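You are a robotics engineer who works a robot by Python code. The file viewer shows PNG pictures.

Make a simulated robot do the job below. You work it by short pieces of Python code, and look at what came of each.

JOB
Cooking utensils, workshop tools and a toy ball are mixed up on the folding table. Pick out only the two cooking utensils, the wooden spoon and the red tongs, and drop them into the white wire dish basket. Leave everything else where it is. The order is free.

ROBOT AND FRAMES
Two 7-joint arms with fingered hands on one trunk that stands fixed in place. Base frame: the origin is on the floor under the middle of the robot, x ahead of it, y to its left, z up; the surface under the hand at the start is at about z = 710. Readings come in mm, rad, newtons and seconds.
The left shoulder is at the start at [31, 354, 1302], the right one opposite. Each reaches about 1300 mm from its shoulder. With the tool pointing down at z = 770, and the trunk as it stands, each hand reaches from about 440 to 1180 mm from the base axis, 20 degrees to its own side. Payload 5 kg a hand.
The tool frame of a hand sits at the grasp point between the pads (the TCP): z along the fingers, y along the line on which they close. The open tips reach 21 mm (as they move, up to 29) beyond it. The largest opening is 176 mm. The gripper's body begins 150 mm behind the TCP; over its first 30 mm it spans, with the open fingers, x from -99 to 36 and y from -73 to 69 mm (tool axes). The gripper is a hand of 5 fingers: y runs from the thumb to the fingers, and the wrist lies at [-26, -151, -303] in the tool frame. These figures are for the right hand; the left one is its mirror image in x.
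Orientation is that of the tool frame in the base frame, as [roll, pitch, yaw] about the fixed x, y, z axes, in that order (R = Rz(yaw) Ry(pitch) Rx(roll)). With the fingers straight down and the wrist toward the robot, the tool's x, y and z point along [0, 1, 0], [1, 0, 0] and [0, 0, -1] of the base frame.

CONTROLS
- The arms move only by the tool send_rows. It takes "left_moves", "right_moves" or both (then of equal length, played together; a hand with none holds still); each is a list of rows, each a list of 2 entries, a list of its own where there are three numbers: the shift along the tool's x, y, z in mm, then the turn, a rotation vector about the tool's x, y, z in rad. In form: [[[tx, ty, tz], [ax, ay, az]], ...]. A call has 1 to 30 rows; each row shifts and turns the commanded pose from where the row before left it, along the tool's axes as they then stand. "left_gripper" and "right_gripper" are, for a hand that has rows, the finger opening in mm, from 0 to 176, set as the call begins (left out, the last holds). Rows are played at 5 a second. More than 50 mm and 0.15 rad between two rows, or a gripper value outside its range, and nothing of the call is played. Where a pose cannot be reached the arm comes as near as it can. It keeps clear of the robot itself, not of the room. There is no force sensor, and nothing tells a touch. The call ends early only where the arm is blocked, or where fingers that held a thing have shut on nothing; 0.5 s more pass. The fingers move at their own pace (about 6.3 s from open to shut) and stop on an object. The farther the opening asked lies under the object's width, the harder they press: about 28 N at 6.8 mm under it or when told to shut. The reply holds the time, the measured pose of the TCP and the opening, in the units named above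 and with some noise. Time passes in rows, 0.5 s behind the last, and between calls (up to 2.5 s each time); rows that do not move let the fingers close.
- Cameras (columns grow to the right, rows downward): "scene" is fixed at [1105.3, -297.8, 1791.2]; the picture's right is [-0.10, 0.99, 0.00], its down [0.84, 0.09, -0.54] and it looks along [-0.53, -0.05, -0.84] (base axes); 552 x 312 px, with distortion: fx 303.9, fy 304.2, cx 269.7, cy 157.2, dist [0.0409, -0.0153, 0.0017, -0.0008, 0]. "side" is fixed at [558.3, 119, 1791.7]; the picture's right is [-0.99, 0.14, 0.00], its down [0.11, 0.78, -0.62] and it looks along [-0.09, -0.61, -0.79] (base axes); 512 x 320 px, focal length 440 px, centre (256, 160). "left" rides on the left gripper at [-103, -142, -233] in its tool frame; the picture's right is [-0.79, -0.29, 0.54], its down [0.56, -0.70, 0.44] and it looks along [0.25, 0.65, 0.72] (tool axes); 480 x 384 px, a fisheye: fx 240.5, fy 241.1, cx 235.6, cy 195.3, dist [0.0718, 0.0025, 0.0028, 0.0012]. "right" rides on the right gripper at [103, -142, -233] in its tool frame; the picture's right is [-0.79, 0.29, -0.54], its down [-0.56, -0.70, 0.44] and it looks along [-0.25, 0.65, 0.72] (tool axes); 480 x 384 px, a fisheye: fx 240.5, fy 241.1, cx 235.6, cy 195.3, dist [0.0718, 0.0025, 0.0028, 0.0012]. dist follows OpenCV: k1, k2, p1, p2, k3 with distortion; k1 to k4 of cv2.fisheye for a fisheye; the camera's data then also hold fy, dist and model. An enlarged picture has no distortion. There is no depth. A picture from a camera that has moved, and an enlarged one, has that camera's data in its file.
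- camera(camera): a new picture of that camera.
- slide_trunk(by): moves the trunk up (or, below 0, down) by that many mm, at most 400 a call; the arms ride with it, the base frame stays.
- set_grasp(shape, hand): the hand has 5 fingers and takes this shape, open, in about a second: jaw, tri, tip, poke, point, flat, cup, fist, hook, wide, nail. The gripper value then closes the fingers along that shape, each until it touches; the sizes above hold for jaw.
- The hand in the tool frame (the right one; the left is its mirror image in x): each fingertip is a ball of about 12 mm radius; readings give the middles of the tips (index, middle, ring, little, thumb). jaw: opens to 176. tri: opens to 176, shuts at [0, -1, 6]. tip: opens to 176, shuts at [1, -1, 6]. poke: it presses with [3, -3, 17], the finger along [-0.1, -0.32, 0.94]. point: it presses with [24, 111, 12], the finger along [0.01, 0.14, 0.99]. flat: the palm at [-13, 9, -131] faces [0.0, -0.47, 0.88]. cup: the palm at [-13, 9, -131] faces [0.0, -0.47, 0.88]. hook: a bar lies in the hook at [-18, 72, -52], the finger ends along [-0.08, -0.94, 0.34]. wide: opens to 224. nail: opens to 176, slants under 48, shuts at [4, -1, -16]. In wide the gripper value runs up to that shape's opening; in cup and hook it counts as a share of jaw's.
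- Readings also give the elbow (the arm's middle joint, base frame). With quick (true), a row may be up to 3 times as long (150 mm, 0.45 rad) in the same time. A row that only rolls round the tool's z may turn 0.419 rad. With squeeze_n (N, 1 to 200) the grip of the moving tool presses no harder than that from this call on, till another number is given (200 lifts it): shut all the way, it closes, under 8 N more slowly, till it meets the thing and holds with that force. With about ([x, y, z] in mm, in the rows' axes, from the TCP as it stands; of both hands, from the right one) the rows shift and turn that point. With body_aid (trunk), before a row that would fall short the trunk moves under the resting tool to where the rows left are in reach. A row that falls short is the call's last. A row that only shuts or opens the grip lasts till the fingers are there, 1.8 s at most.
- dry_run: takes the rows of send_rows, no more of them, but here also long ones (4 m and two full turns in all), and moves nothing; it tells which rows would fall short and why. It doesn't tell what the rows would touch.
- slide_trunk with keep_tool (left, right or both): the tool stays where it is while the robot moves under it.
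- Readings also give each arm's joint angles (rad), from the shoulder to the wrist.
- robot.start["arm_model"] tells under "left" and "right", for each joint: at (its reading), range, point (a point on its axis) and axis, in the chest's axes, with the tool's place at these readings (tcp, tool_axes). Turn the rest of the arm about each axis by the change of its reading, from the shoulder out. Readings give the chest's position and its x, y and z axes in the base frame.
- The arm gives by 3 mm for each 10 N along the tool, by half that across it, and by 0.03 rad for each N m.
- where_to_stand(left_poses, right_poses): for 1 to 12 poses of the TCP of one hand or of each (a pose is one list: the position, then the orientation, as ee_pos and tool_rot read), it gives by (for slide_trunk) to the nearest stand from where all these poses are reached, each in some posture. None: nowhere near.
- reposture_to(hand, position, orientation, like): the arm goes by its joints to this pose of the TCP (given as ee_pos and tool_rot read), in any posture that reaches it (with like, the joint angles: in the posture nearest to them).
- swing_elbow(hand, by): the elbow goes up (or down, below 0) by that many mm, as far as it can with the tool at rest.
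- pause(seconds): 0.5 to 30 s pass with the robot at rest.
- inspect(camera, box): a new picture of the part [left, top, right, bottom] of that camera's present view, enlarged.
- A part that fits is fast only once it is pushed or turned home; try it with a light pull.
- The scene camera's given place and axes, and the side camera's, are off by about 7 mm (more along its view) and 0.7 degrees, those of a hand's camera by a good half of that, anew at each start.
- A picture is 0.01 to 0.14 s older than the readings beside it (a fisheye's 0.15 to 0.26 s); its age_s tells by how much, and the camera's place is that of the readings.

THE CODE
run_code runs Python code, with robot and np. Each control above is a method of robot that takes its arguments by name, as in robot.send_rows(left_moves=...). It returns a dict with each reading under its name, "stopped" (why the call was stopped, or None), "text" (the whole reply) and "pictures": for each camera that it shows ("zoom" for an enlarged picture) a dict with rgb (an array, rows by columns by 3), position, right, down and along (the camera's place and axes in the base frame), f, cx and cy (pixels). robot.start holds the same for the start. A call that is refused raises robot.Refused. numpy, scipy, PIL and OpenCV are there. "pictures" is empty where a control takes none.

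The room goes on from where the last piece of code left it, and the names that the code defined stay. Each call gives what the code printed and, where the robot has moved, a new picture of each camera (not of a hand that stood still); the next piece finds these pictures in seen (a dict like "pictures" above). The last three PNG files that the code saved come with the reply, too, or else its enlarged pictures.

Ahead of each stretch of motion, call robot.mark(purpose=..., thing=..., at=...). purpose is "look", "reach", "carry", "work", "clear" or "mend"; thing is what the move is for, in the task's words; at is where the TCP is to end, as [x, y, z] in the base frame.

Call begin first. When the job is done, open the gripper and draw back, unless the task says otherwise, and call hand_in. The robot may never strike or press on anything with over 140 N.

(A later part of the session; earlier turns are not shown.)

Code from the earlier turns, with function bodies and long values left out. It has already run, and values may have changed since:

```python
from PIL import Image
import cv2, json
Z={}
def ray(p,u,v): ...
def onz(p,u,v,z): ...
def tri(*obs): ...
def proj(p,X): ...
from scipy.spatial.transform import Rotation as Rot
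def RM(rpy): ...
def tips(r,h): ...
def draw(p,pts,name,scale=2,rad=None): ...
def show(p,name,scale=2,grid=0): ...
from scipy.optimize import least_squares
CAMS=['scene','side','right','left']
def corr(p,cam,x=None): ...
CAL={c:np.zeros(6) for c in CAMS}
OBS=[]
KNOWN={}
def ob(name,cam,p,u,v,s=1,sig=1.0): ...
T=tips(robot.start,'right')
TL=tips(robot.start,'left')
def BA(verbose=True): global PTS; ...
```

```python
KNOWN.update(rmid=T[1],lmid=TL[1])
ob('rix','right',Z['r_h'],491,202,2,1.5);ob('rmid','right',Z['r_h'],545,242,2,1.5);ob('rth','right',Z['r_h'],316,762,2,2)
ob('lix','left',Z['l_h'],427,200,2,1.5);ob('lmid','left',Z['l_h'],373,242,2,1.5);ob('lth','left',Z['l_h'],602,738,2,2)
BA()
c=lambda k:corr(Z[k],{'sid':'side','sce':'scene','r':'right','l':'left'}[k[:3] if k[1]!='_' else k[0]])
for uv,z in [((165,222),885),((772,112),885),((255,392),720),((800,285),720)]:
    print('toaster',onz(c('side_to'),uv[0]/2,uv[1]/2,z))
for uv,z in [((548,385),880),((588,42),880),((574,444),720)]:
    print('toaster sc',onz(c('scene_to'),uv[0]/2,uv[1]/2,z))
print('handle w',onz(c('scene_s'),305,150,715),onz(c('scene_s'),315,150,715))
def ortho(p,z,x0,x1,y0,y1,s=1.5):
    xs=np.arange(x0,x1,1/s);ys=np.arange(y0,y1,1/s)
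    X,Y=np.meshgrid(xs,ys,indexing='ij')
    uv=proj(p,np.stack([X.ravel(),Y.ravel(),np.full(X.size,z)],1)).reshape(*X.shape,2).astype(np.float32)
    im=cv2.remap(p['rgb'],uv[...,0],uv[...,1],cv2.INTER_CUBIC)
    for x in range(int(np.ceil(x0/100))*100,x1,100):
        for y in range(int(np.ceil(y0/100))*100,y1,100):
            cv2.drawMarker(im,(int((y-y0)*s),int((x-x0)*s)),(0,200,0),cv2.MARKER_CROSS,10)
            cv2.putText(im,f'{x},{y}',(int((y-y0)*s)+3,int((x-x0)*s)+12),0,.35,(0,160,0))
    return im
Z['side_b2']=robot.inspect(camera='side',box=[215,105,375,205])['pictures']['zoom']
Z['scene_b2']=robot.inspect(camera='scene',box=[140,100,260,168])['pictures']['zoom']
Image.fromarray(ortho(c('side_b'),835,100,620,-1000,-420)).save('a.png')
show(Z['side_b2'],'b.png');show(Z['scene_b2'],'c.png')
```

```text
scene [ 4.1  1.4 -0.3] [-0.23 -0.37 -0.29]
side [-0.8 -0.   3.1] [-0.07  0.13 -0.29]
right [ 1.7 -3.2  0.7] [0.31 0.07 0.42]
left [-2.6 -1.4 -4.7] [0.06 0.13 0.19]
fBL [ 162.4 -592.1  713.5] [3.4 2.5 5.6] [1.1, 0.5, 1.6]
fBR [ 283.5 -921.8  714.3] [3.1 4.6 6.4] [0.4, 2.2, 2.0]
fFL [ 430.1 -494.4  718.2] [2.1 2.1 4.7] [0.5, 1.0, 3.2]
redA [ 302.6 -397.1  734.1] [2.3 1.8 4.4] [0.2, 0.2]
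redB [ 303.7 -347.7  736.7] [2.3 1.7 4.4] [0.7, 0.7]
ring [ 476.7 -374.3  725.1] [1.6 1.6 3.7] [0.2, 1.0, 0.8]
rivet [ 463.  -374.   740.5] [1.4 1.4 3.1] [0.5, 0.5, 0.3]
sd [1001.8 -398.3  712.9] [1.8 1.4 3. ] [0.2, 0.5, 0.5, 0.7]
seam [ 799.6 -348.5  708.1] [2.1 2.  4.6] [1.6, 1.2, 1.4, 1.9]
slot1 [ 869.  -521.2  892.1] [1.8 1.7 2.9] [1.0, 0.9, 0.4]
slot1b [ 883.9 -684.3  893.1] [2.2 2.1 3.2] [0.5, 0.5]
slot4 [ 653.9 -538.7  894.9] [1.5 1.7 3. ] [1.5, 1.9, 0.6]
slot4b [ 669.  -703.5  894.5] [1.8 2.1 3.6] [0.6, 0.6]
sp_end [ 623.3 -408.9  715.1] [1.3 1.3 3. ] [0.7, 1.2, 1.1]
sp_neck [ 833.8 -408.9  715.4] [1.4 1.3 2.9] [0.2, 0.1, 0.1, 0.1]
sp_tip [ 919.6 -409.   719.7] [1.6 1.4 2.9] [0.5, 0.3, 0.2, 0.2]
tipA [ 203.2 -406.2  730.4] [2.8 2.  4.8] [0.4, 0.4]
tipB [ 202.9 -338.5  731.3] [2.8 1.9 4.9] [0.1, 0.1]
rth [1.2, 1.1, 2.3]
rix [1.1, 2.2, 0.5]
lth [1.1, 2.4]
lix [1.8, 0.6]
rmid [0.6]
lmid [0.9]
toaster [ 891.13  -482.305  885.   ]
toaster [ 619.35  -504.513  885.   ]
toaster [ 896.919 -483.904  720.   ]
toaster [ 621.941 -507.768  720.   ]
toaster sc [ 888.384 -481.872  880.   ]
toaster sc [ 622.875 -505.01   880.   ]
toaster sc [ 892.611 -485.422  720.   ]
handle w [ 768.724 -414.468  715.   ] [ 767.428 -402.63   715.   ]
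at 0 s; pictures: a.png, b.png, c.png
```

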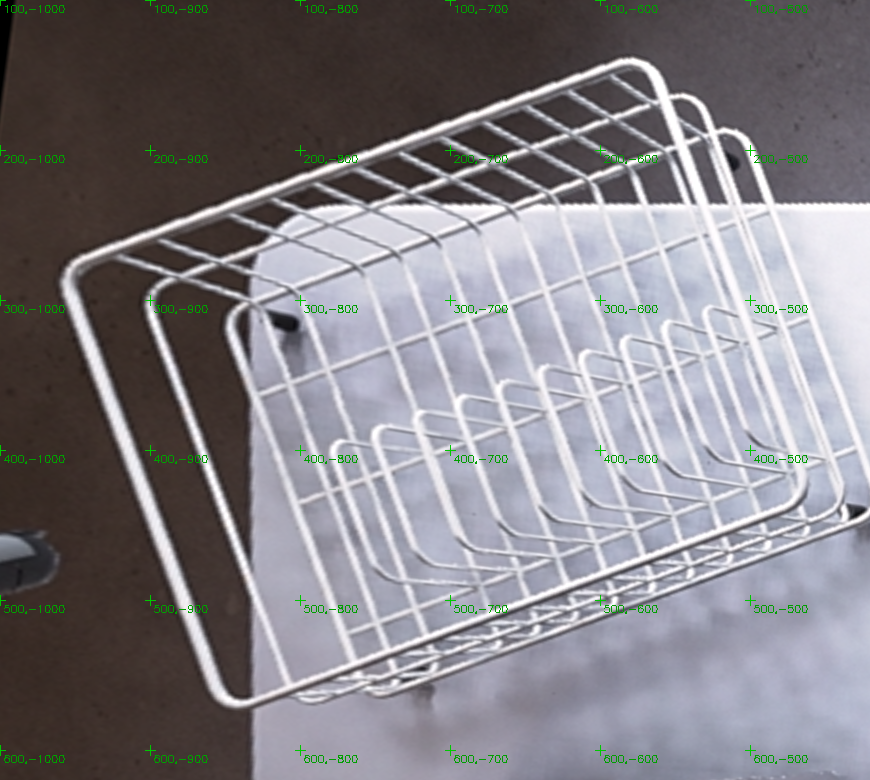

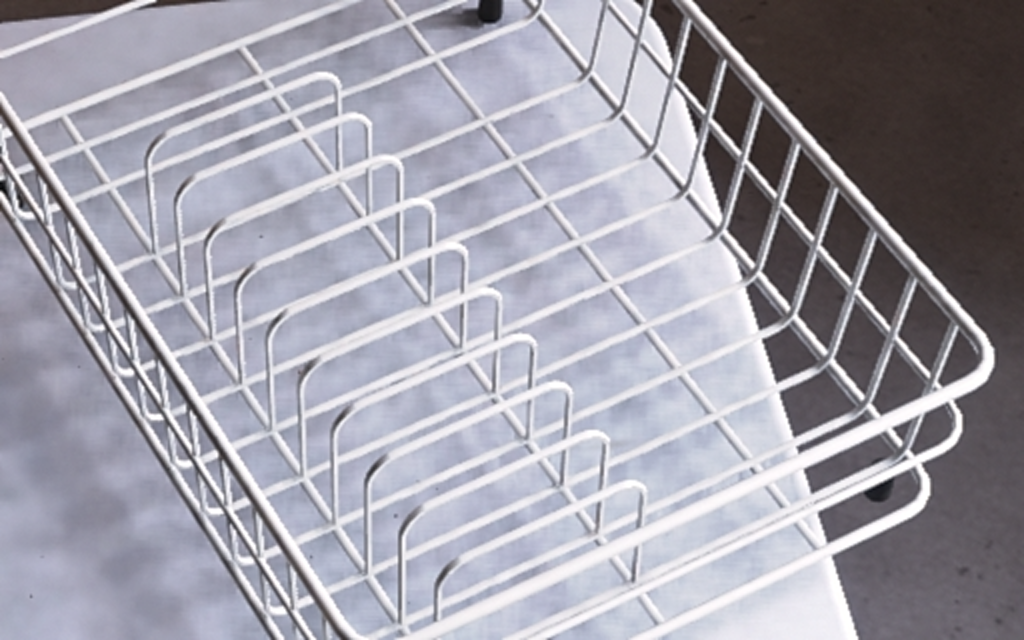

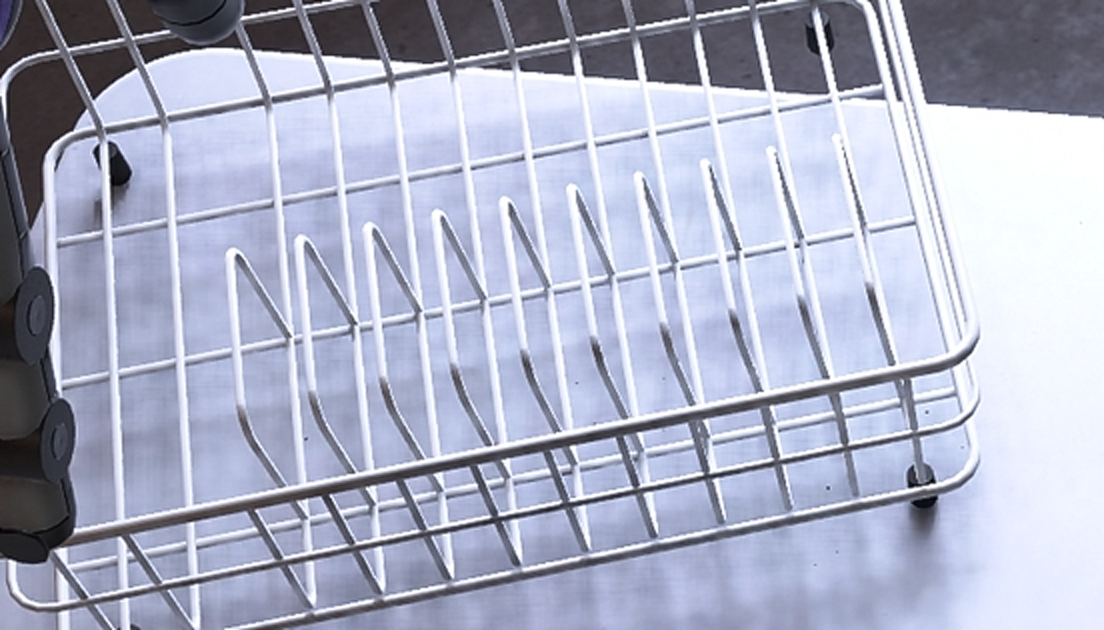

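```python
from scipy.spatial.transform import Slerp
from scipy.interpolate import PchipInterpolator
def Ryaw(deg,tilt=0):
    return RM([np.pi,0,np.radians(deg)])@Rot.from_rotvec([np.radians(tilt),0,0]).as_matrix()
def toolgrid(p,r,name,x=0,scale=2):
    im=cv2.resize(p['rgb'],None,fx=scale,fy=scale,interpolation=cv2.INTER_CUBIC).copy()
    im=(255*(im/255.)**0.7).astype(np.uint8)
    P=np.array(r['right_ee_pos']);R=RM(r['right_tool_rot'])
    f=lambda y,z:tuple(((proj(p,P+R@[x,y,z])[0]+.5)*scale).astype(int).tolist())
    for y in range(-150,126,25):
        cv2.line(im,f(y,-250),f(y,25),(0,255,0),1);cv2.putText(im,str(y),f(y,35),0,.4,(255,255,0))
    for z in range(-250,26,50):
        cv2.line(im,f(-150,z),f(125,z),(0,255,0),1);cv2.putText(im,str(z),f(-150,z),0,.4,(255,255,0))
    Image.fromarray(im).save(name)
p=robot.inspect(camera='side',box=[110,0,290,112])['pictures']['zoom']
toolgrid(corr(p,'side'),robot.start,'a.png')
def rows_from(P0,R0,poses):
    rows=[]
    for P,R in poses:
        rows.append([(R0.T@(P-P0)).tolist(),Rot.from_matrix(R0.T@R).as_rotvec().tolist()]);P0,R0=P,R
    return rows
def path(P0,R0,ctrl,R1,n=None,rot=(0,1),vmax=42,wmax=.13):
    # Bezier through control points with eased timing
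    from math import comb
    C=np.array([P0]+list(ctrl),float);k=len(C)-1
    t=np.linspace(0,1,400);B=sum(comb(k,i)*(t**i*(1-t)**(k-i))[:,None]*C[i] for i in range(k+1))
    L=np.r_[0,np.cumsum(np.linalg.norm(np.diff(B,axis=0),axis=1))]+t*1e-6
    sl=Slerp([0,1],Rot.from_matrix([R0,R1]))
    for m in ([n] if n else range(2,61)):
        w=np.minimum(1,np.minimum(np.arange(m)+1,m-np.arange(m))/3.5);s=np.cumsum(w)/w.sum()
        poses=[(np.array([np.interp(a*L[-1],L,B[:,j]) for j in range(3)]),sl(np.clip((a-rot[0])/(rot[1]-rot[0]),0,1)).as_matrix()) for a in s]
        rr=np.array(rows_from(P0,R0,poses))
        if np.linalg.norm(rr[:,0],axis=1).max()<=vmax and np.linalg.norm(rr[:,1],axis=1).max()<=wmax:break
    return poses
CP=np.array(robot.start['right_ee_pos']);CR=RM(robot.start['right_tool_rot'])
BC=np.array([356.5,-709,0]);BU=np.array([.336,-.942,0]);BV=np.array([-.942,-.336,0])
bp=lambda u,v,z:BC+u*BU+v*BV+[0,0,z]
A=np.array
seq=[(A([340,-372,830.]),Ryaw(180)),(A([340,-372,740.]),Ryaw(180)),(A([340,-400,930.]),Ryaw(180)),(bp(20,60,930),Ryaw(110)),(bp(20,60,775),Ryaw(110)),(bp(20,60,960),Ryaw(110)),(A([800,-400,960.]),Ryaw(180)),(A([800,-409,728.]),Ryaw(180)),(A([800,-400,960.]),Ryaw(180)),(bp(20,60,930),Ryaw(110)),(bp(20,60,775),Ryaw(110))]
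print(robot.dry_run(right_moves=rows_from(CP,CR,seq))['text'])
print('loop foot',tri((c('side_b2'),637/2,582/2),(c('scene_b2'),866/2,229/2)),tri((c('side_b2'),340/2,184/2),(c('scene_b2'),291/2,337/2)))
print('loop top',tri((c('side_b2'),640/2,486/2),(c('scene_b2'),837/2,137/2)),tri((c('side_b2'),333/2,77/2),(c('scene_b2'),232/2,252/2)))
print('rim',tri((c('side_b'),405,187),(c('scene_b'),367,36)),tri((c('side_b'),225,271),(c('scene_b'),404,195)))
```

```text
every row is in reach
right fingertips at the last pose, as now bent (base frame): [[395.0, -704.0, 769.0], [405.0, -732.0, 768.0], [416.0, -759.0, 775.0], [422.0, -786.0, 807.0], [209.0, -783.0, 771.0]]
loop foot (array([ 291.6, -544. ,  732.1]), [1.7, 1.7]) (array([ 385.4, -797.2,  733.2]), [0.0, 0.0])
loop top (array([ 296.8, -548.3,  803.6]), [0.4, 0.4]) (array([ 390.1, -803.5,  803.4]), [0.8, 0.8])
rim (array([ 146.5, -565.7,  841. ]), [1.7, 1.7]) (array([ 427.3, -466.7,  830. ]), [2.1, 2.1])
at 0 s; pictures: scene, side, a.png
```

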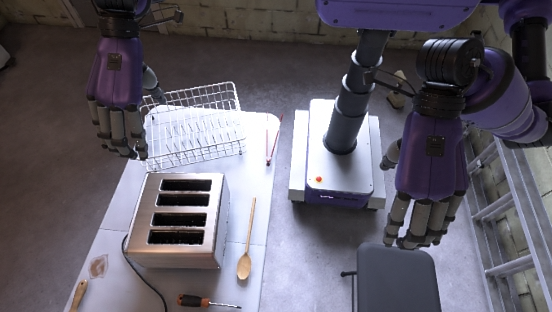

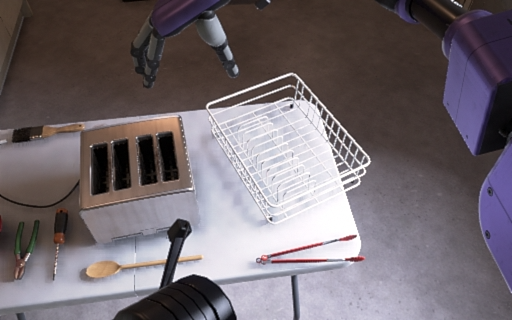

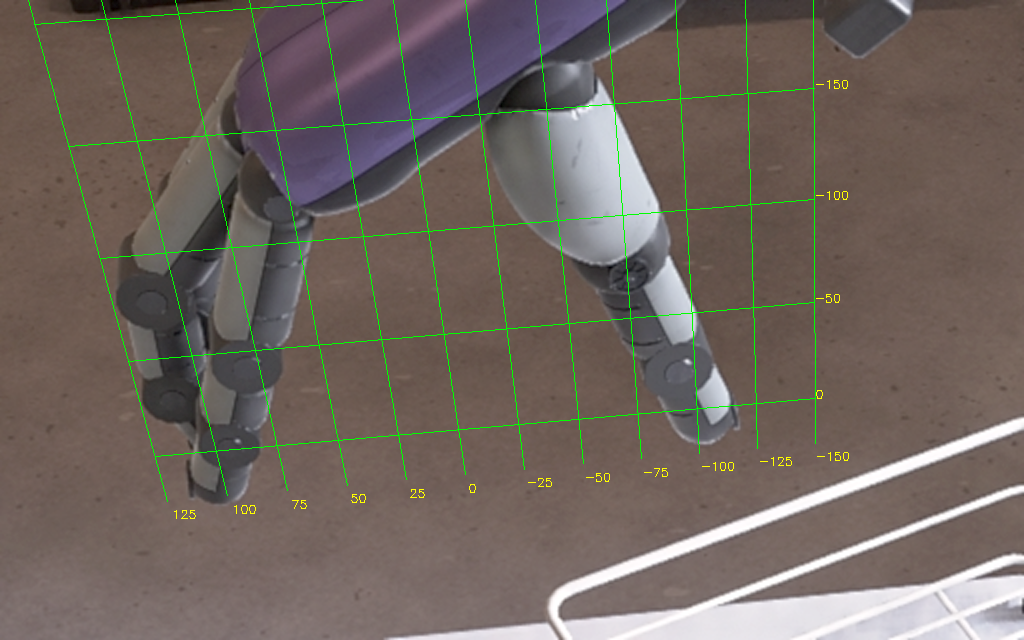

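```python
def go(poses,grip=None,**kw):
    global CP,CR,last
    rows=rows_from(CP,CR,poses)
    if grip is not None: kw['right_gripper']=grip
    last=robot.send_rows(right_moves=rows,**kw)
    CP,CR=poses[-1]
    print('stopped',last['stopped'],'cmd',CP.round(1))
    print('\n'.join(l for l in last['text'].split('\n') if not l.startswith('left')))
    return last
def zoom_at(cam,X,half,pic=None):
    p=pic or robot.camera(camera=cam)['pictures'][cam]
    u,v=proj(corr(p,cam),X)[0];H,W=p['rgb'].shape[:2]
    hv=half if cam in('left','right') else half*H/W
    box=[int(max(0,u-half)),int(max(0,v-hv)),int(min(W,u+half)),int(min(H,v+hv))]
    return robot.inspect(camera=cam,box=box)['pictures']['zoom']
tgt=[340,-372.5,795]
ps=path(CP,CR,[[430,-480,1050],[340,-372.5,970],tgt],Ryaw(180),rot=(0,.85))
print(len(ps),robot.dry_run(right_moves=rows_from(CP,CR,ps))['text'])
robot.mark(purpose='reach',thing='red tongs',at=[340,-372.5,738])
r=go(ps,76)
z1=zoom_at('right',[350,-372,740],110);z2=zoom_at('side',[340,-372,770],75);z3=zoom_at('scene',[340,-372,770],50)
pts=np.vstack([tips(r,'right')])
draw(corr(z1,'right'),pts,'a.png',rad=12);draw(corr(z2,'side'),pts,'b.png',rad=12);draw(corr(z3,'scene'),pts,'c.png',rad=12)
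```

```text
17 every row is in reach
right fingertips at the last pose, as now bent (base frame): [[328.0, -273.0, 789.0], [358.0, -273.0, 788.0], [387.0, -272.0, 795.0], [413.0, -275.0, 827.0], [338.0, -474.0, 791.0]]
stopped None cmd [ 340.  -372.5  795. ]
time_s: 4.5
right_ee_pos: [339.6, -372.0, 793.8]
right_tool_rot: [-3.141, 0.004, 3.14]
right_grip_width: 75.8
right_shape: jaw
right_fingertips: [[9.9, 49.3, 7.2], [-18.1, 50.2, 7.1], [-48.4, 51.3, -0.1], [-74.0, 54.0, -21.6], [-0.4, -52.4, 4.7]]
right_joint angles: [-0.339, 1.035, 0.079, 2.414, 1.484, -1.304, -0.935]
right_elbow: [-28.1, -785.7, 1052.5]
right joints allow a turn about the tool's z of: [0.349, -3.142]
trunk travel left (down, up): [-460.0, 341.0]
chest position: [29.2, -0.5, 1301.0]
chest axes: [[0.9984, 0.0, -0.0573], [0.0, 1.0, 0.0001], [0.0573, -0.0001, 0.9984]]
at 4 s; pictures: scene, right, side, a.png, b.png, c.png
```

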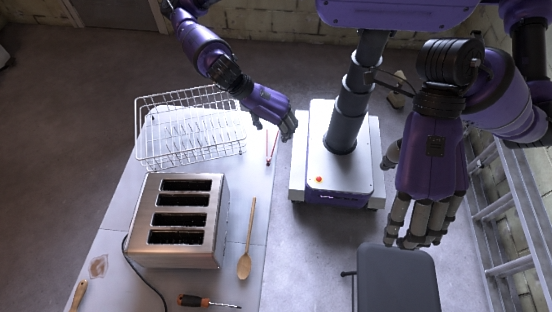

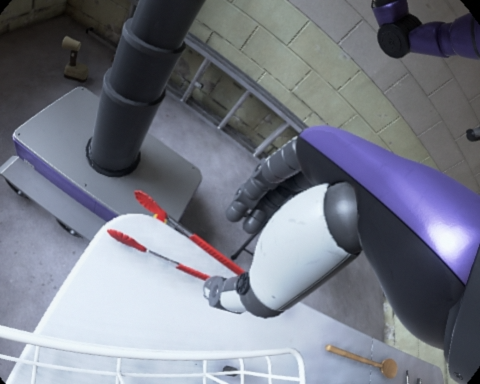

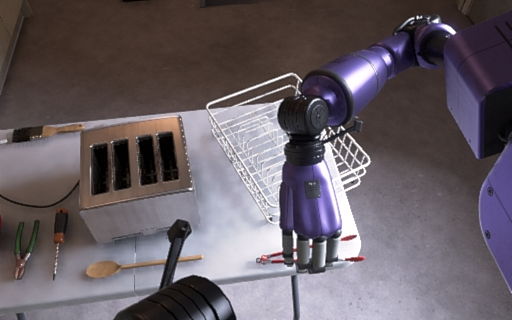

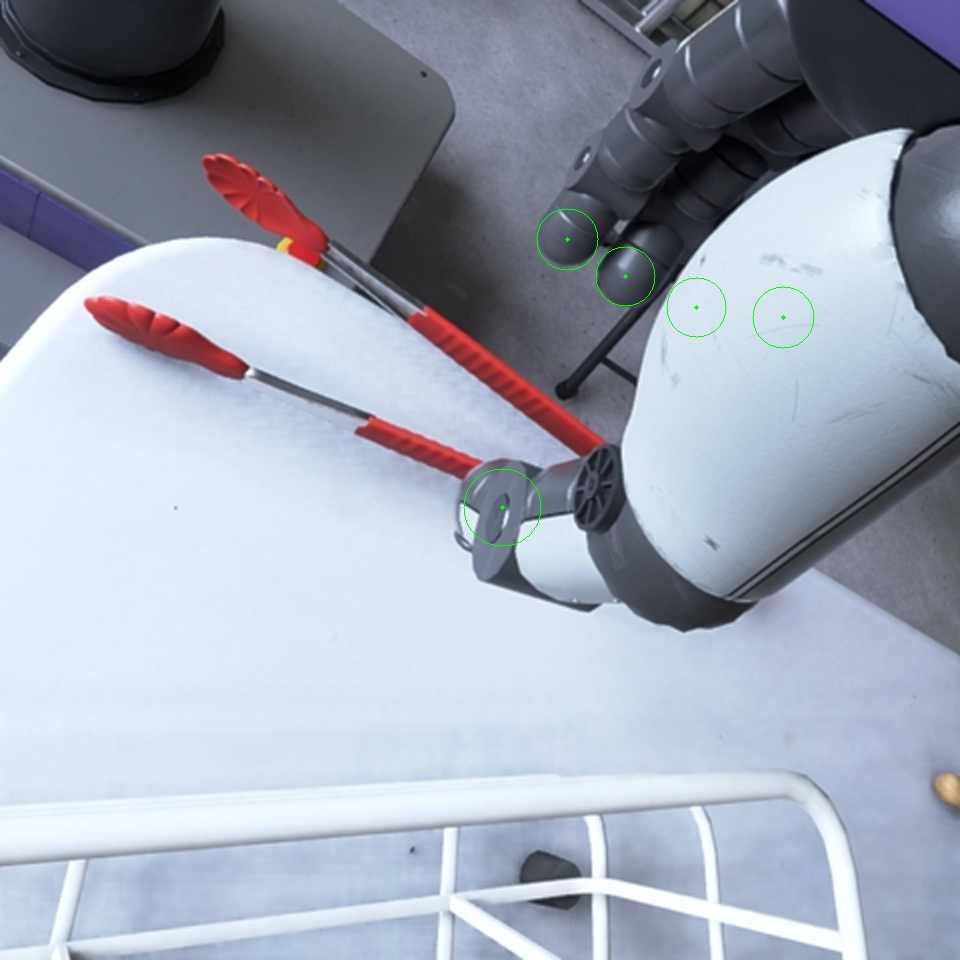

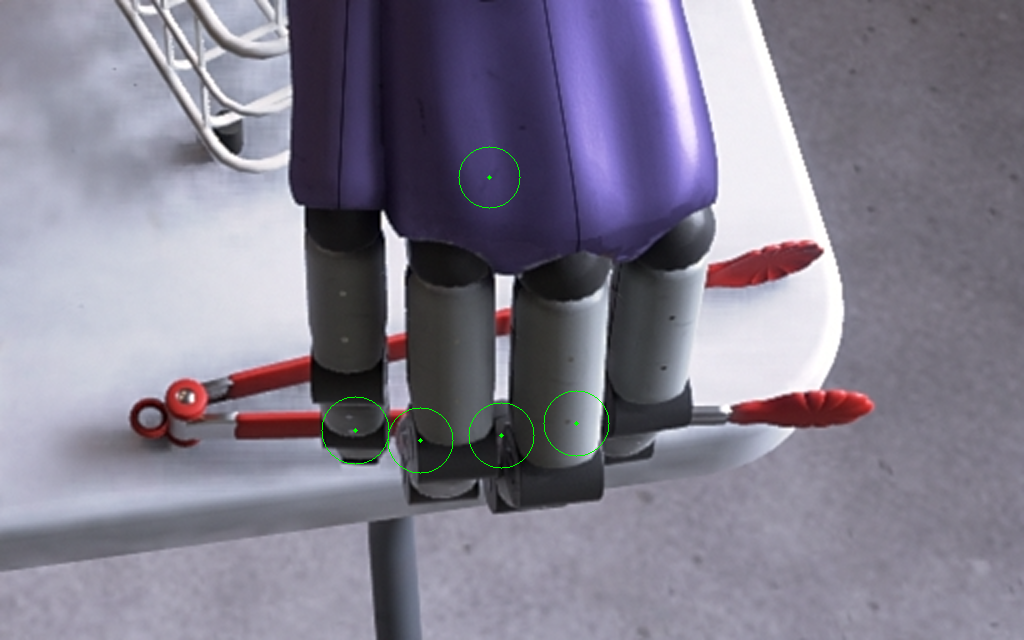

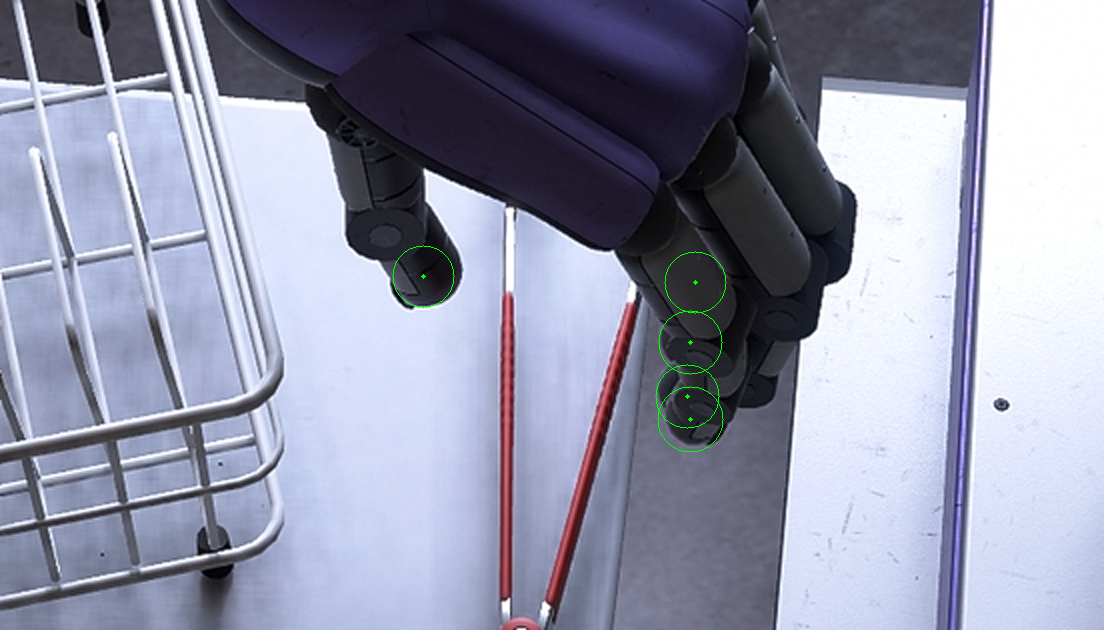

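```python
ob('tipA','right',z1,86,303,2);ob('tipB','right',z1,205,160,2);ob('redA','right',z1,373,417,2);ob('redB','right',z1,425,306,2)
ob('redA_bot','right',z1,357,433,2);ob('redA_bot','side',Z['side_t'],311,161)
ob('redB_bot','right',z1,408,323,2);ob('redB_bot','side',Z['side_t'],327,229)
ob('sp_end','right',z1,947,790,2,1.5)
BA()
```

```text
scene [ 5.3 -0.2  2.2] [-0.36 -0.49 -0.29]
side [-0.2 -0.2  6.4] [-0.06  0.01 -0.24]
right [ 2.1 -3.1  3.6] [0.4  0.01 0.5 ]
left [-2.7 -1.3 -5.1] [0.12 0.15 0.07]
fBL [ 166.  -592.4  714.3] [2.5 1.8 4.5] [1.5, 0.8, 2.0]
fBR [ 287.  -920.6  715.6] [2.5 3.5 5.4] [0.5, 1.5, 1.0]
fFL [ 432.5 -495.   719.4] [1.8 1.8 4.1] [0.6, 0.9, 3.3]
redA [ 305.  -397.9  734.8] [0.9 1.1 2.1] [0.4, 0.6, 0.9]
redA_bot [ 304.  -398.5  719.5] [1.  1.2 2.4] [1.6, 1.6]
redB [ 304.6 -349.4  735.1] [1.  1.1 2. ] [1.3, 0.8, 1.2]
redB_bot [ 303.8 -349.6  717.8] [1.  1.3 2.3] [0.6, 0.6]
ring [ 478.8 -375.3  726.3] [1.1 1.4 2.9] [0.1, 0.8, 0.5]
rivet [ 465.3 -375.   741.7] [1.  1.1 2.2] [0.4, 0.5, 0.4]
sd [1002.1 -398.9  714.8] [1.7 1.3 2.3] [0.3, 0.5, 0.6, 0.8]
seam [ 800.5 -349.4  709.7] [2.  1.9 4.2] [1.6, 1.2, 1.4, 1.9]
slot1 [ 869.4 -521.6  893.1] [1.7 1.6 2.7] [0.9, 0.7, 0.4]
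slot1b [ 884.2 -684.2  893.7] [2.1 2.  3.1] [0.6, 0.6]
slot4 [ 655.1 -539.   895.8] [1.4 1.5 2.7] [1.5, 1.8, 0.5]
slot4b [ 670.1 -703.2  895.4] [1.7 1.9 3.5] [0.8, 0.8]
sp_end [ 625.1 -409.7  717.6] [1.  1.  1.8] [0.8, 1.4, 1.2, 1.6]
sp_neck [ 834.6 -409.6  717.1] [1.3 1.2 2.1] [0.2, 0.1, 0.1, 0.3]
sp_tip [ 920.2 -409.6  721.5] [1.5 1.2 2.2] [0.6, 0.3, 0.3, 0.2]
tipA [ 204.7 -408.1  728.7] [1.2 1.1 2.5] [0.8, 0.5, 0.5]
tipB [ 204.4 -340.9  728.9] [1.1 1.3 2.3] [0.4, 0.9, 0.6]
rth [1.1, 1.8, 2.2]
rix [0.4, 2.3, 0.7]
lth [2.5, 2.7]
lix [0.5, 0.3]
rmid [0.7]
lmid [0.8]
at 4 s; pictures: none, as the robot has not moved
```

```python
robot.mark(purpose='reach',thing='red tongs',at=[340,-373.5,735])
r=go(path(CP,CR,[[340,-373.5,735]],CR,n=5),66)
r=go([(CP,CR)],0,squeeze_n=20)
def views(r,X,hs=(110,75,50)):
    global z1,z2,z3
    z1=zoom_at('right',X,hs[0]);z2=zoom_at('side',X,hs[1]);z3=zoom_at('scene',X,hs[2])
    show(z1,'a.png');show(z2,'b.png');show(z3,'c.png')
views(r,[340,-372,740])
```

```text
stopped None cmd [ 340.  -373.5  735. ]
time_s: 5.9
right_ee_pos: [339.7, -374.3, 733.1]
right_tool_rot: [-3.141, 0.002, 3.14]
right_grip_width: 65.1
right_shape: jaw
right_fingertips: [[10.1, 45.0, 6.5], [-18.5, 44.9, 6.6], [-47.8, 46.9, 0.2], [-73.4, 49.9, -21.1], [-0.5, -46.0, 5.1]]
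right_joint angles: [-0.353, 0.997, -0.014, 2.337, 1.408, -1.25, -1.018]
right_elbow: [-37.8, -773.8, 1038.2]
right joints allow a turn about the tool's z of: [0.698, -3.491]
trunk travel left (down, up): [-460.0, 341.0]
chest position: [29.3, -0.5, 1301.0]
chest axes: [[0.9984, 0.0, -0.0573], [0.0, 1.0, 0.0001], [0.0573, -0.0001, 0.9984]]
stopped None cmd [ 340.  -373.5  735. ]
time_s: 8.0
right_ee_pos: [339.1, -373.4, 732.6]
right_tool_rot: [-3.139, 0.004, 3.14]
right_grip_width: 30.8
right_shape: jaw
right_fingertips: [[10.1, 21.1, 5.1], [-19.8, 23.1, 4.9], [-47.5, 23.9, 0.1], [-76.2, 27.9, -21.2], [0.6, -17.8, 0.9]]
right_joint angles: [-0.354, 0.997, -0.014, 2.337, 1.405, -1.248, -1.018]
right_elbow: [-37.8, -773.8, 1038.2]
right joints allow a turn about the tool's z of: [0.698, -3.491]
trunk travel left (down, up): [-460.0, 341.0]
chest position: [29.4, -0.5, 1301.0]
chest axes: [[0.9984, 0.0, -0.0574], [0.0, 1.0, 0.0001], [0.0574, -0.0001, 0.9984]]
at 8 s; pictures: scene, right, side, a.png, b.png, c.png
```

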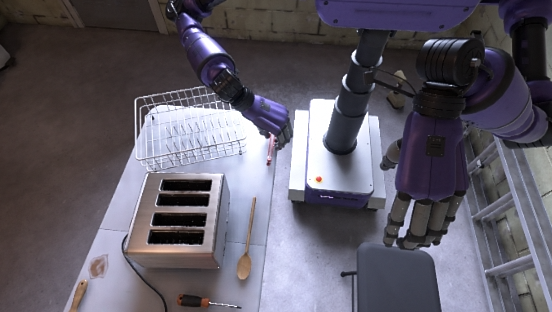

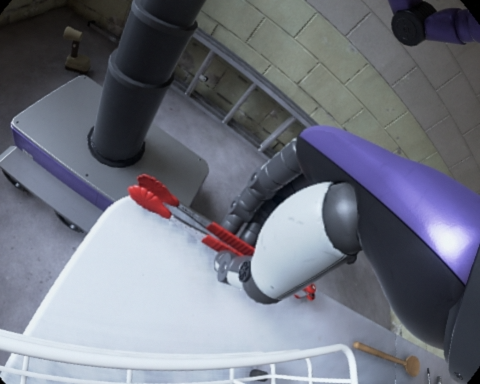

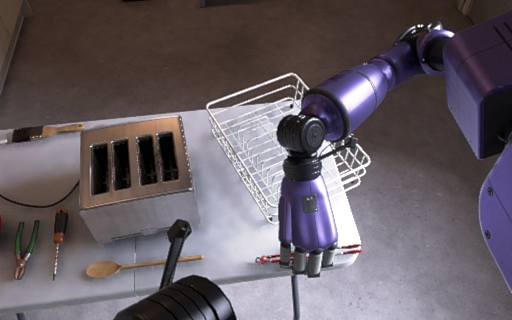

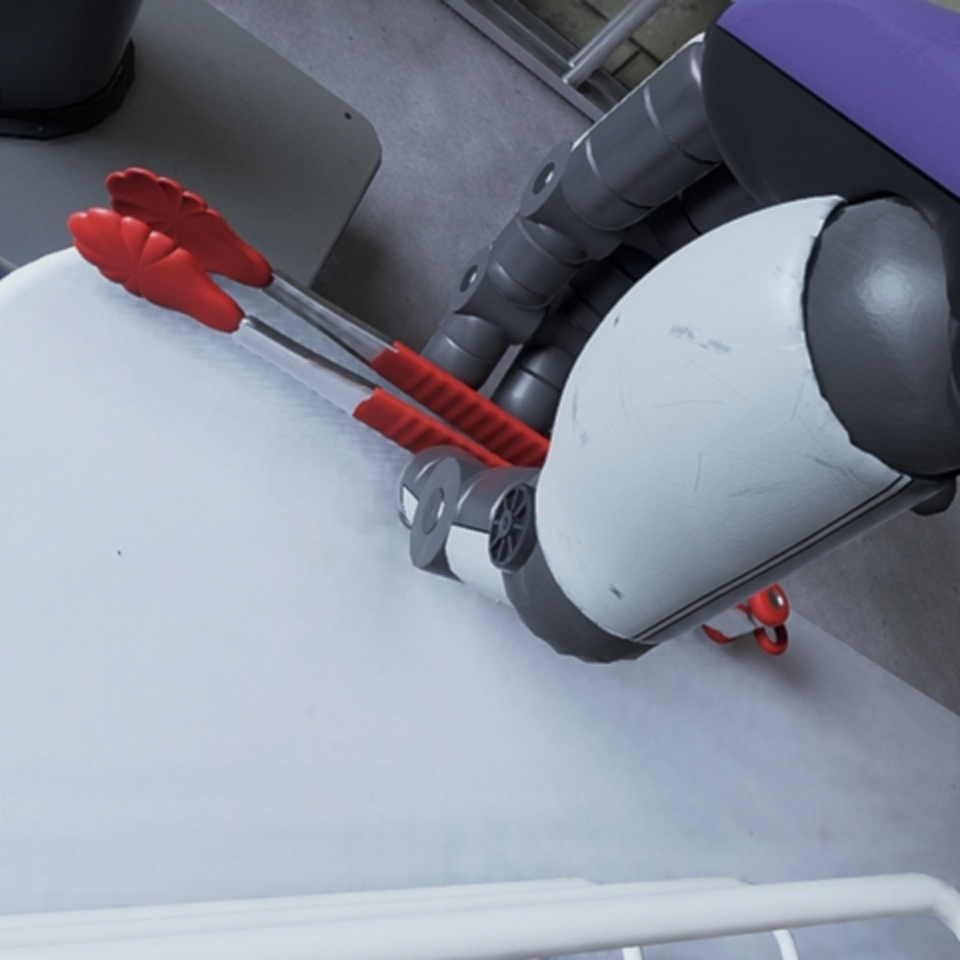

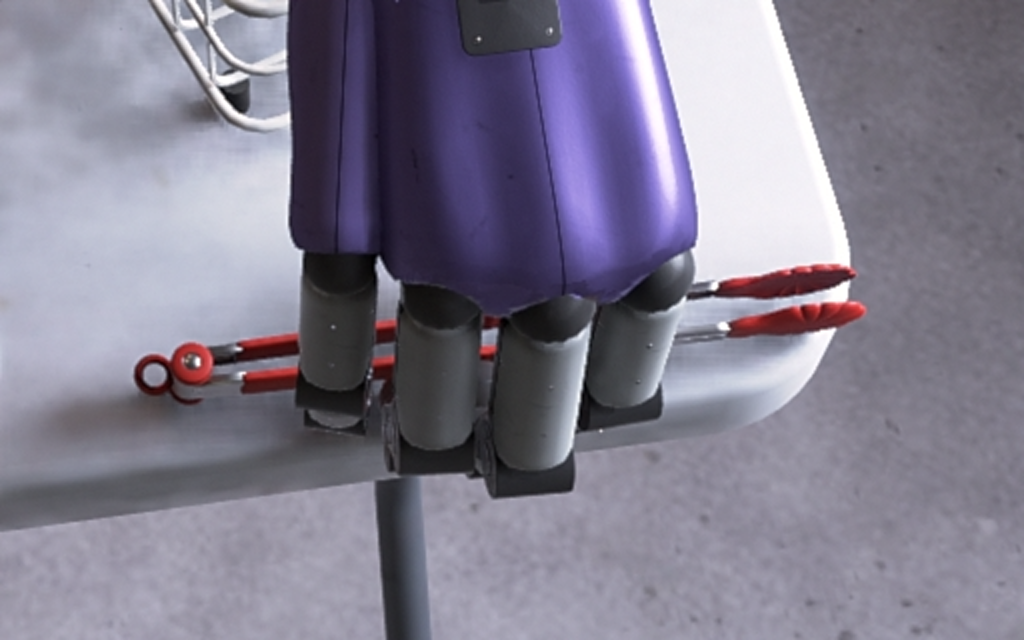

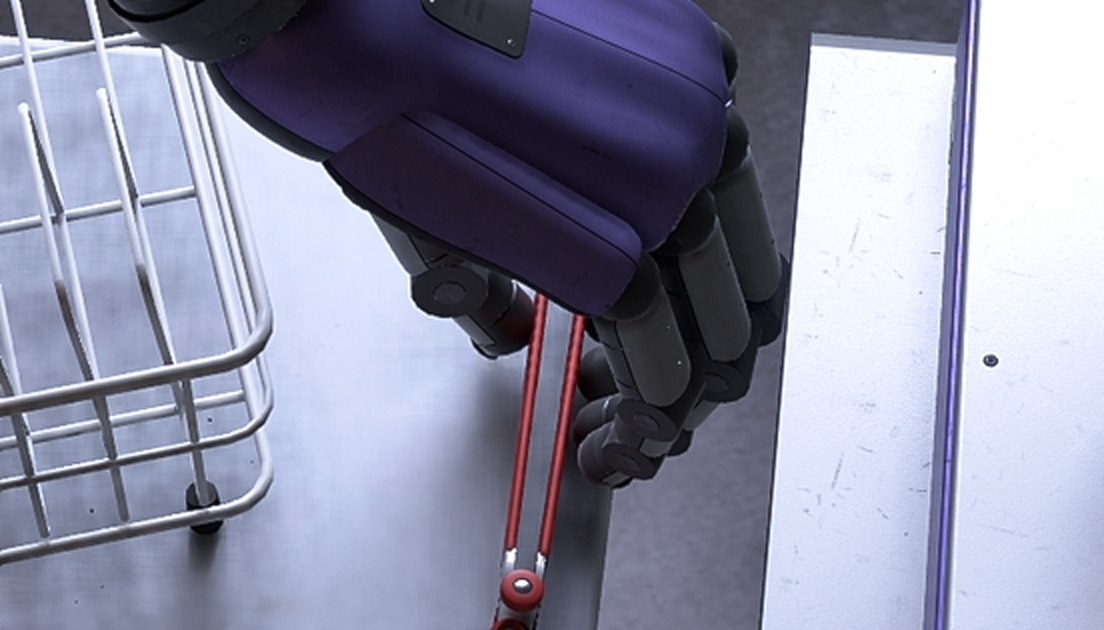

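```python
q=robot.camera(camera='right');print(q['text'])
views(r,[340,-372,740])
tg=bp(22,55,885)
ps=path(CP,CR,[[340,-374,900],[338,-380,960],[320,-620,930],bp(22,55,930),tg],Ryaw(109.6),rot=(.25,.95),vmax=36)
for P,R in ps:print(P.round(),(P+R@[-148,0,22]).round(),(P+R@[137,0,22]).round())
print(len(ps),robot.dry_run(right_moves=rows_from(CP,CR,ps))['text'])
```

```text
taken
[ 340. -374.  745.] [ 488. -374.  723.] [ 203. -374.  723.]
[ 340. -374.  764.] [ 488. -374.  742.] [ 203. -374.  742.]
[ 340. -375.  793.] [ 488. -375.  771.] [ 203. -375.  771.]
[ 339. -379.  827.] [ 487. -379.  805.] [ 202. -379.  805.]
[ 338. -390.  859.] [ 486. -390.  837.] [ 201. -390.  837.]
[ 337. -409.  887.] [ 484. -424.  865.] [ 200. -396.  865.]
[ 335. -437.  906.] [ 479. -468.  884.] [ 201. -408.  884.]
[ 332. -468.  918.] [ 472. -516.  896.] [ 202. -425.  896.]
[ 329. -502.  925.] [ 463. -564.  903.] [ 205. -443.  903.]
[ 327. -535.  928.] [ 453. -613.  906.] [ 210. -463.  906.]
[ 324. -569.  929.] [ 441. -661.  907.] [ 217. -484.  907.]
[ 322. -603.  929.] [ 427. -707.  907.] [ 225. -507.  907.]
[ 320. -637.  926.] [ 412. -752.  904.] [ 234. -530.  904.]
[ 317. -670.  922.] [ 396. -795.  900.] [ 244. -554.  900.]
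[ 315. -703.  916.] [ 379. -837.  894.] [ 256. -580.  894.]
[ 313. -731.  906.] [ 364. -870.  884.] [ 266. -602.  884.]
[ 312. -746.  894.] [ 362. -885.  872.] [ 266. -617.  872.]
[ 312. -748.  885.] [ 362. -888.  863.] [ 266. -619.  863.]
18 every row is in reach
right fingertips at the last pose, as now bent (base frame): [[326.0, -732.0, 880.0], [337.0, -758.0, 880.0], [348.0, -785.0, 885.0], [361.0, -809.0, 906.0], [292.0, -754.0, 884.0]]
at 8 s; pictures: scene, side, a.png, b.png, c.png
```

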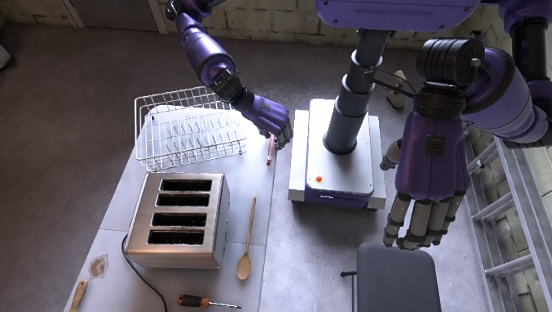

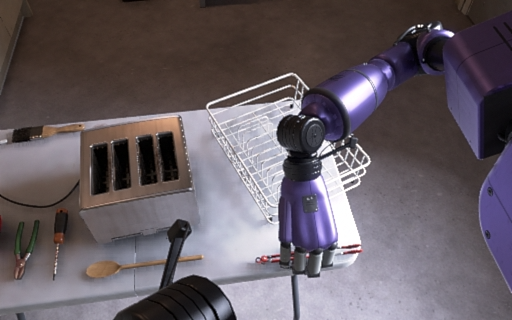

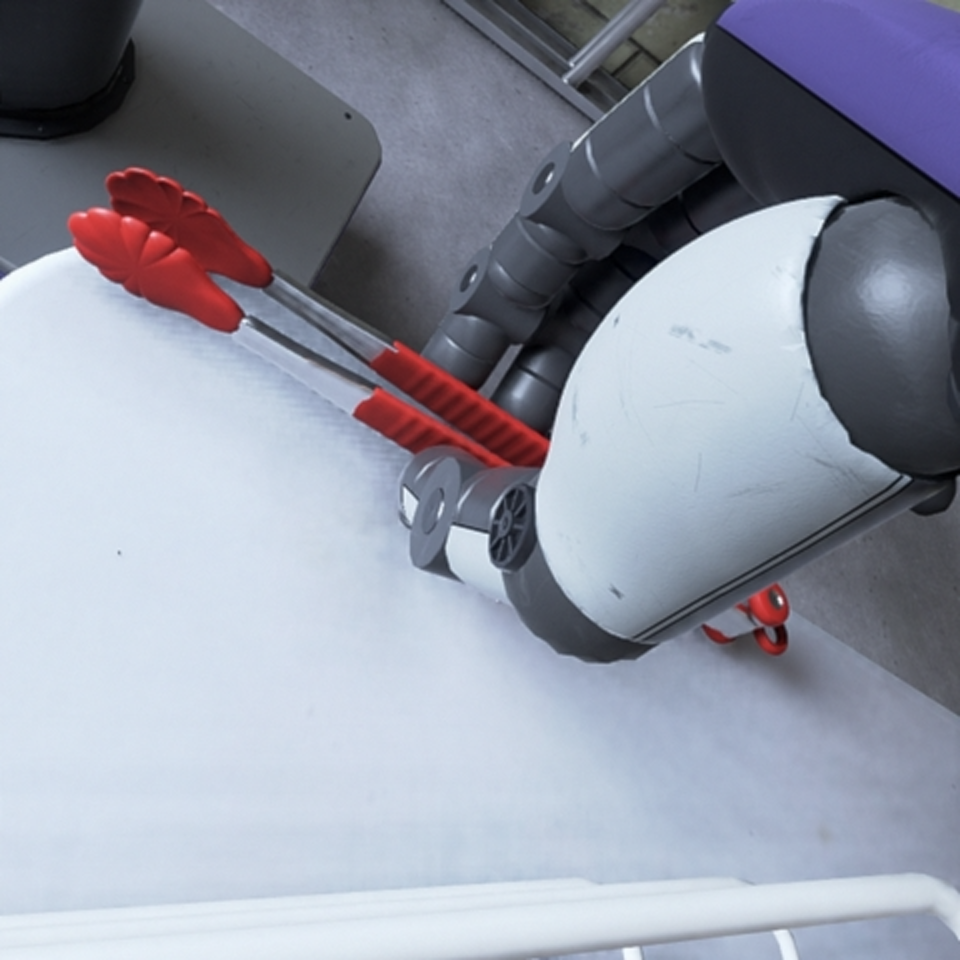

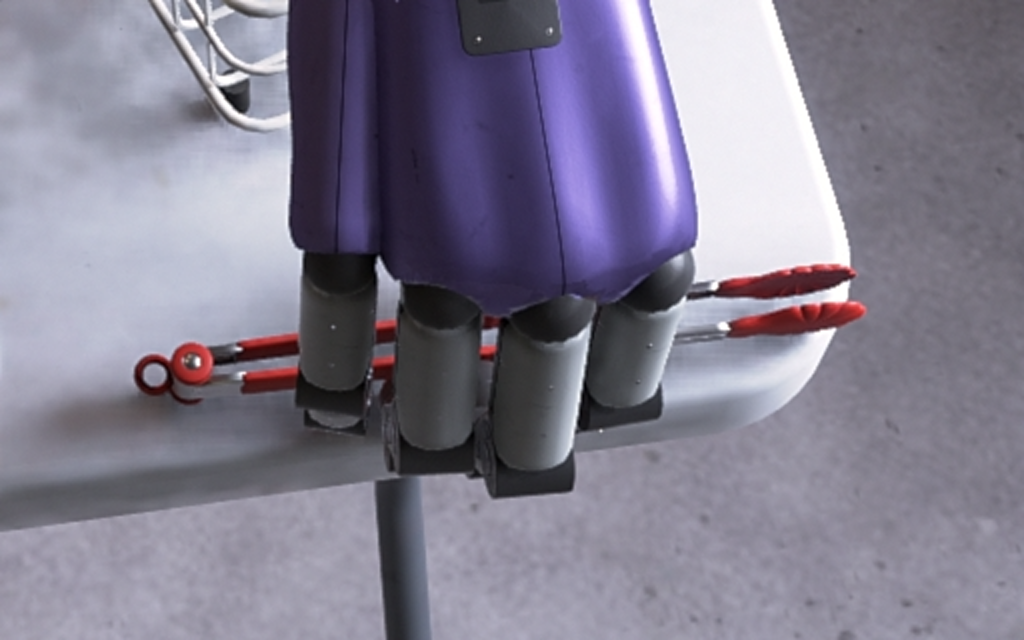

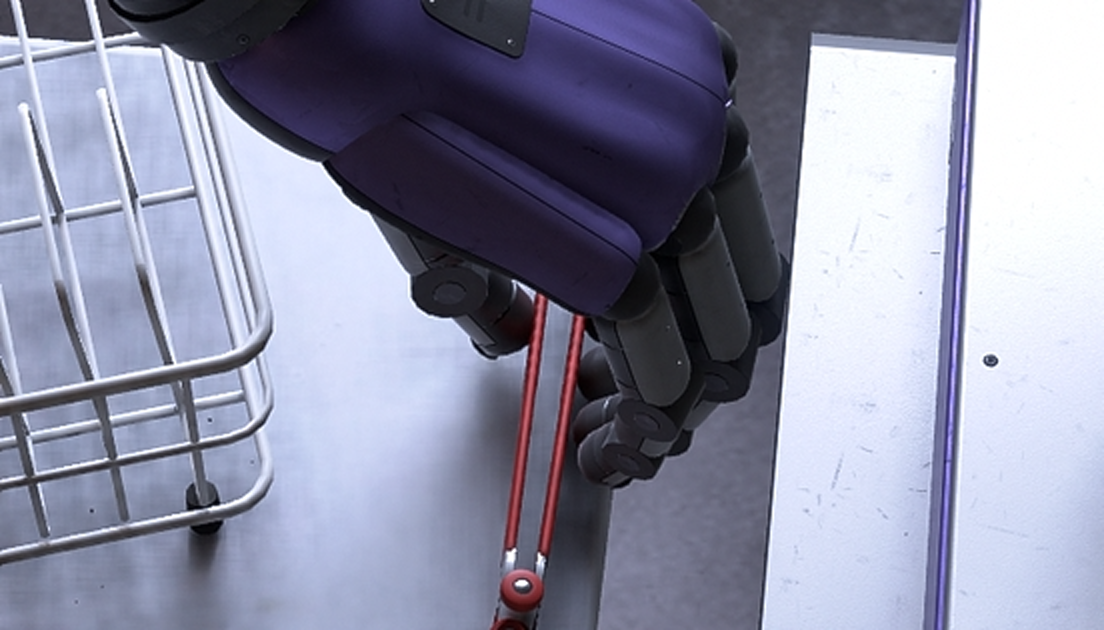

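```python
tg=bp(28,64,875)
ps=path(CP,CR,[[340,-374,900],[338,-375,970],[320,-620,935],bp(28,64,935),tg],Ryaw(109.6,-10),rot=(.27,.95),vmax=34)
print(len(ps),robot.dry_run(right_moves=rows_from(CP,CR,ps))['text'])
robot.mark(purpose='carry',thing='red tongs',at=bp(28,64,780).tolist())
r=go(ps)
views(r,tg,(130,110,75))
toolgrid(corr(z2,'side'),r,'b.png',x=-10)
```

```text
19 every row is in reach
right fingertips at the last pose, as now bent (base frame): [[320.0, -741.0, 874.0], [332.0, -767.0, 874.0], [341.0, -795.0, 879.0], [351.0, -820.0, 901.0], [287.0, -763.0, 871.0]]
stopped None cmd [ 305.6 -756.9  875. ]
time_s: 12.3
right_ee_pos: [301.1, -758.0, 874.4]
right_tool_rot: [2.964, -0.004, 1.915]
right_grip_width: 11.3
right_shape: jaw
right_fingertips: [[10.8, 16.1, 6.6], [-19.5, 14.7, 5.6], [-47.9, 15.3, 0.0], [-74.1, 14.9, -21.6], [0.7, -16.7, 4.0]]
right_joint angles: [-0.661, 0.456, 1.213, 2.142, 1.564, -1.45, -0.784]
right_elbow: [-240.0, -606.2, 964.2]
right joints allow a turn about the tool's z of: [1.047, -2.967]
trunk travel left (down, up): [-460.0, 341.0]
chest position: [29.1, -0.4, 1300.8]
chest axes: [[0.9984, 0.0001, -0.0572], [-0.0001, 1.0, 0.0001], [0.0572, -0.0001, 0.9984]]
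at 12 s; pictures: scene, right, side, a.png, c.png, b.png
```

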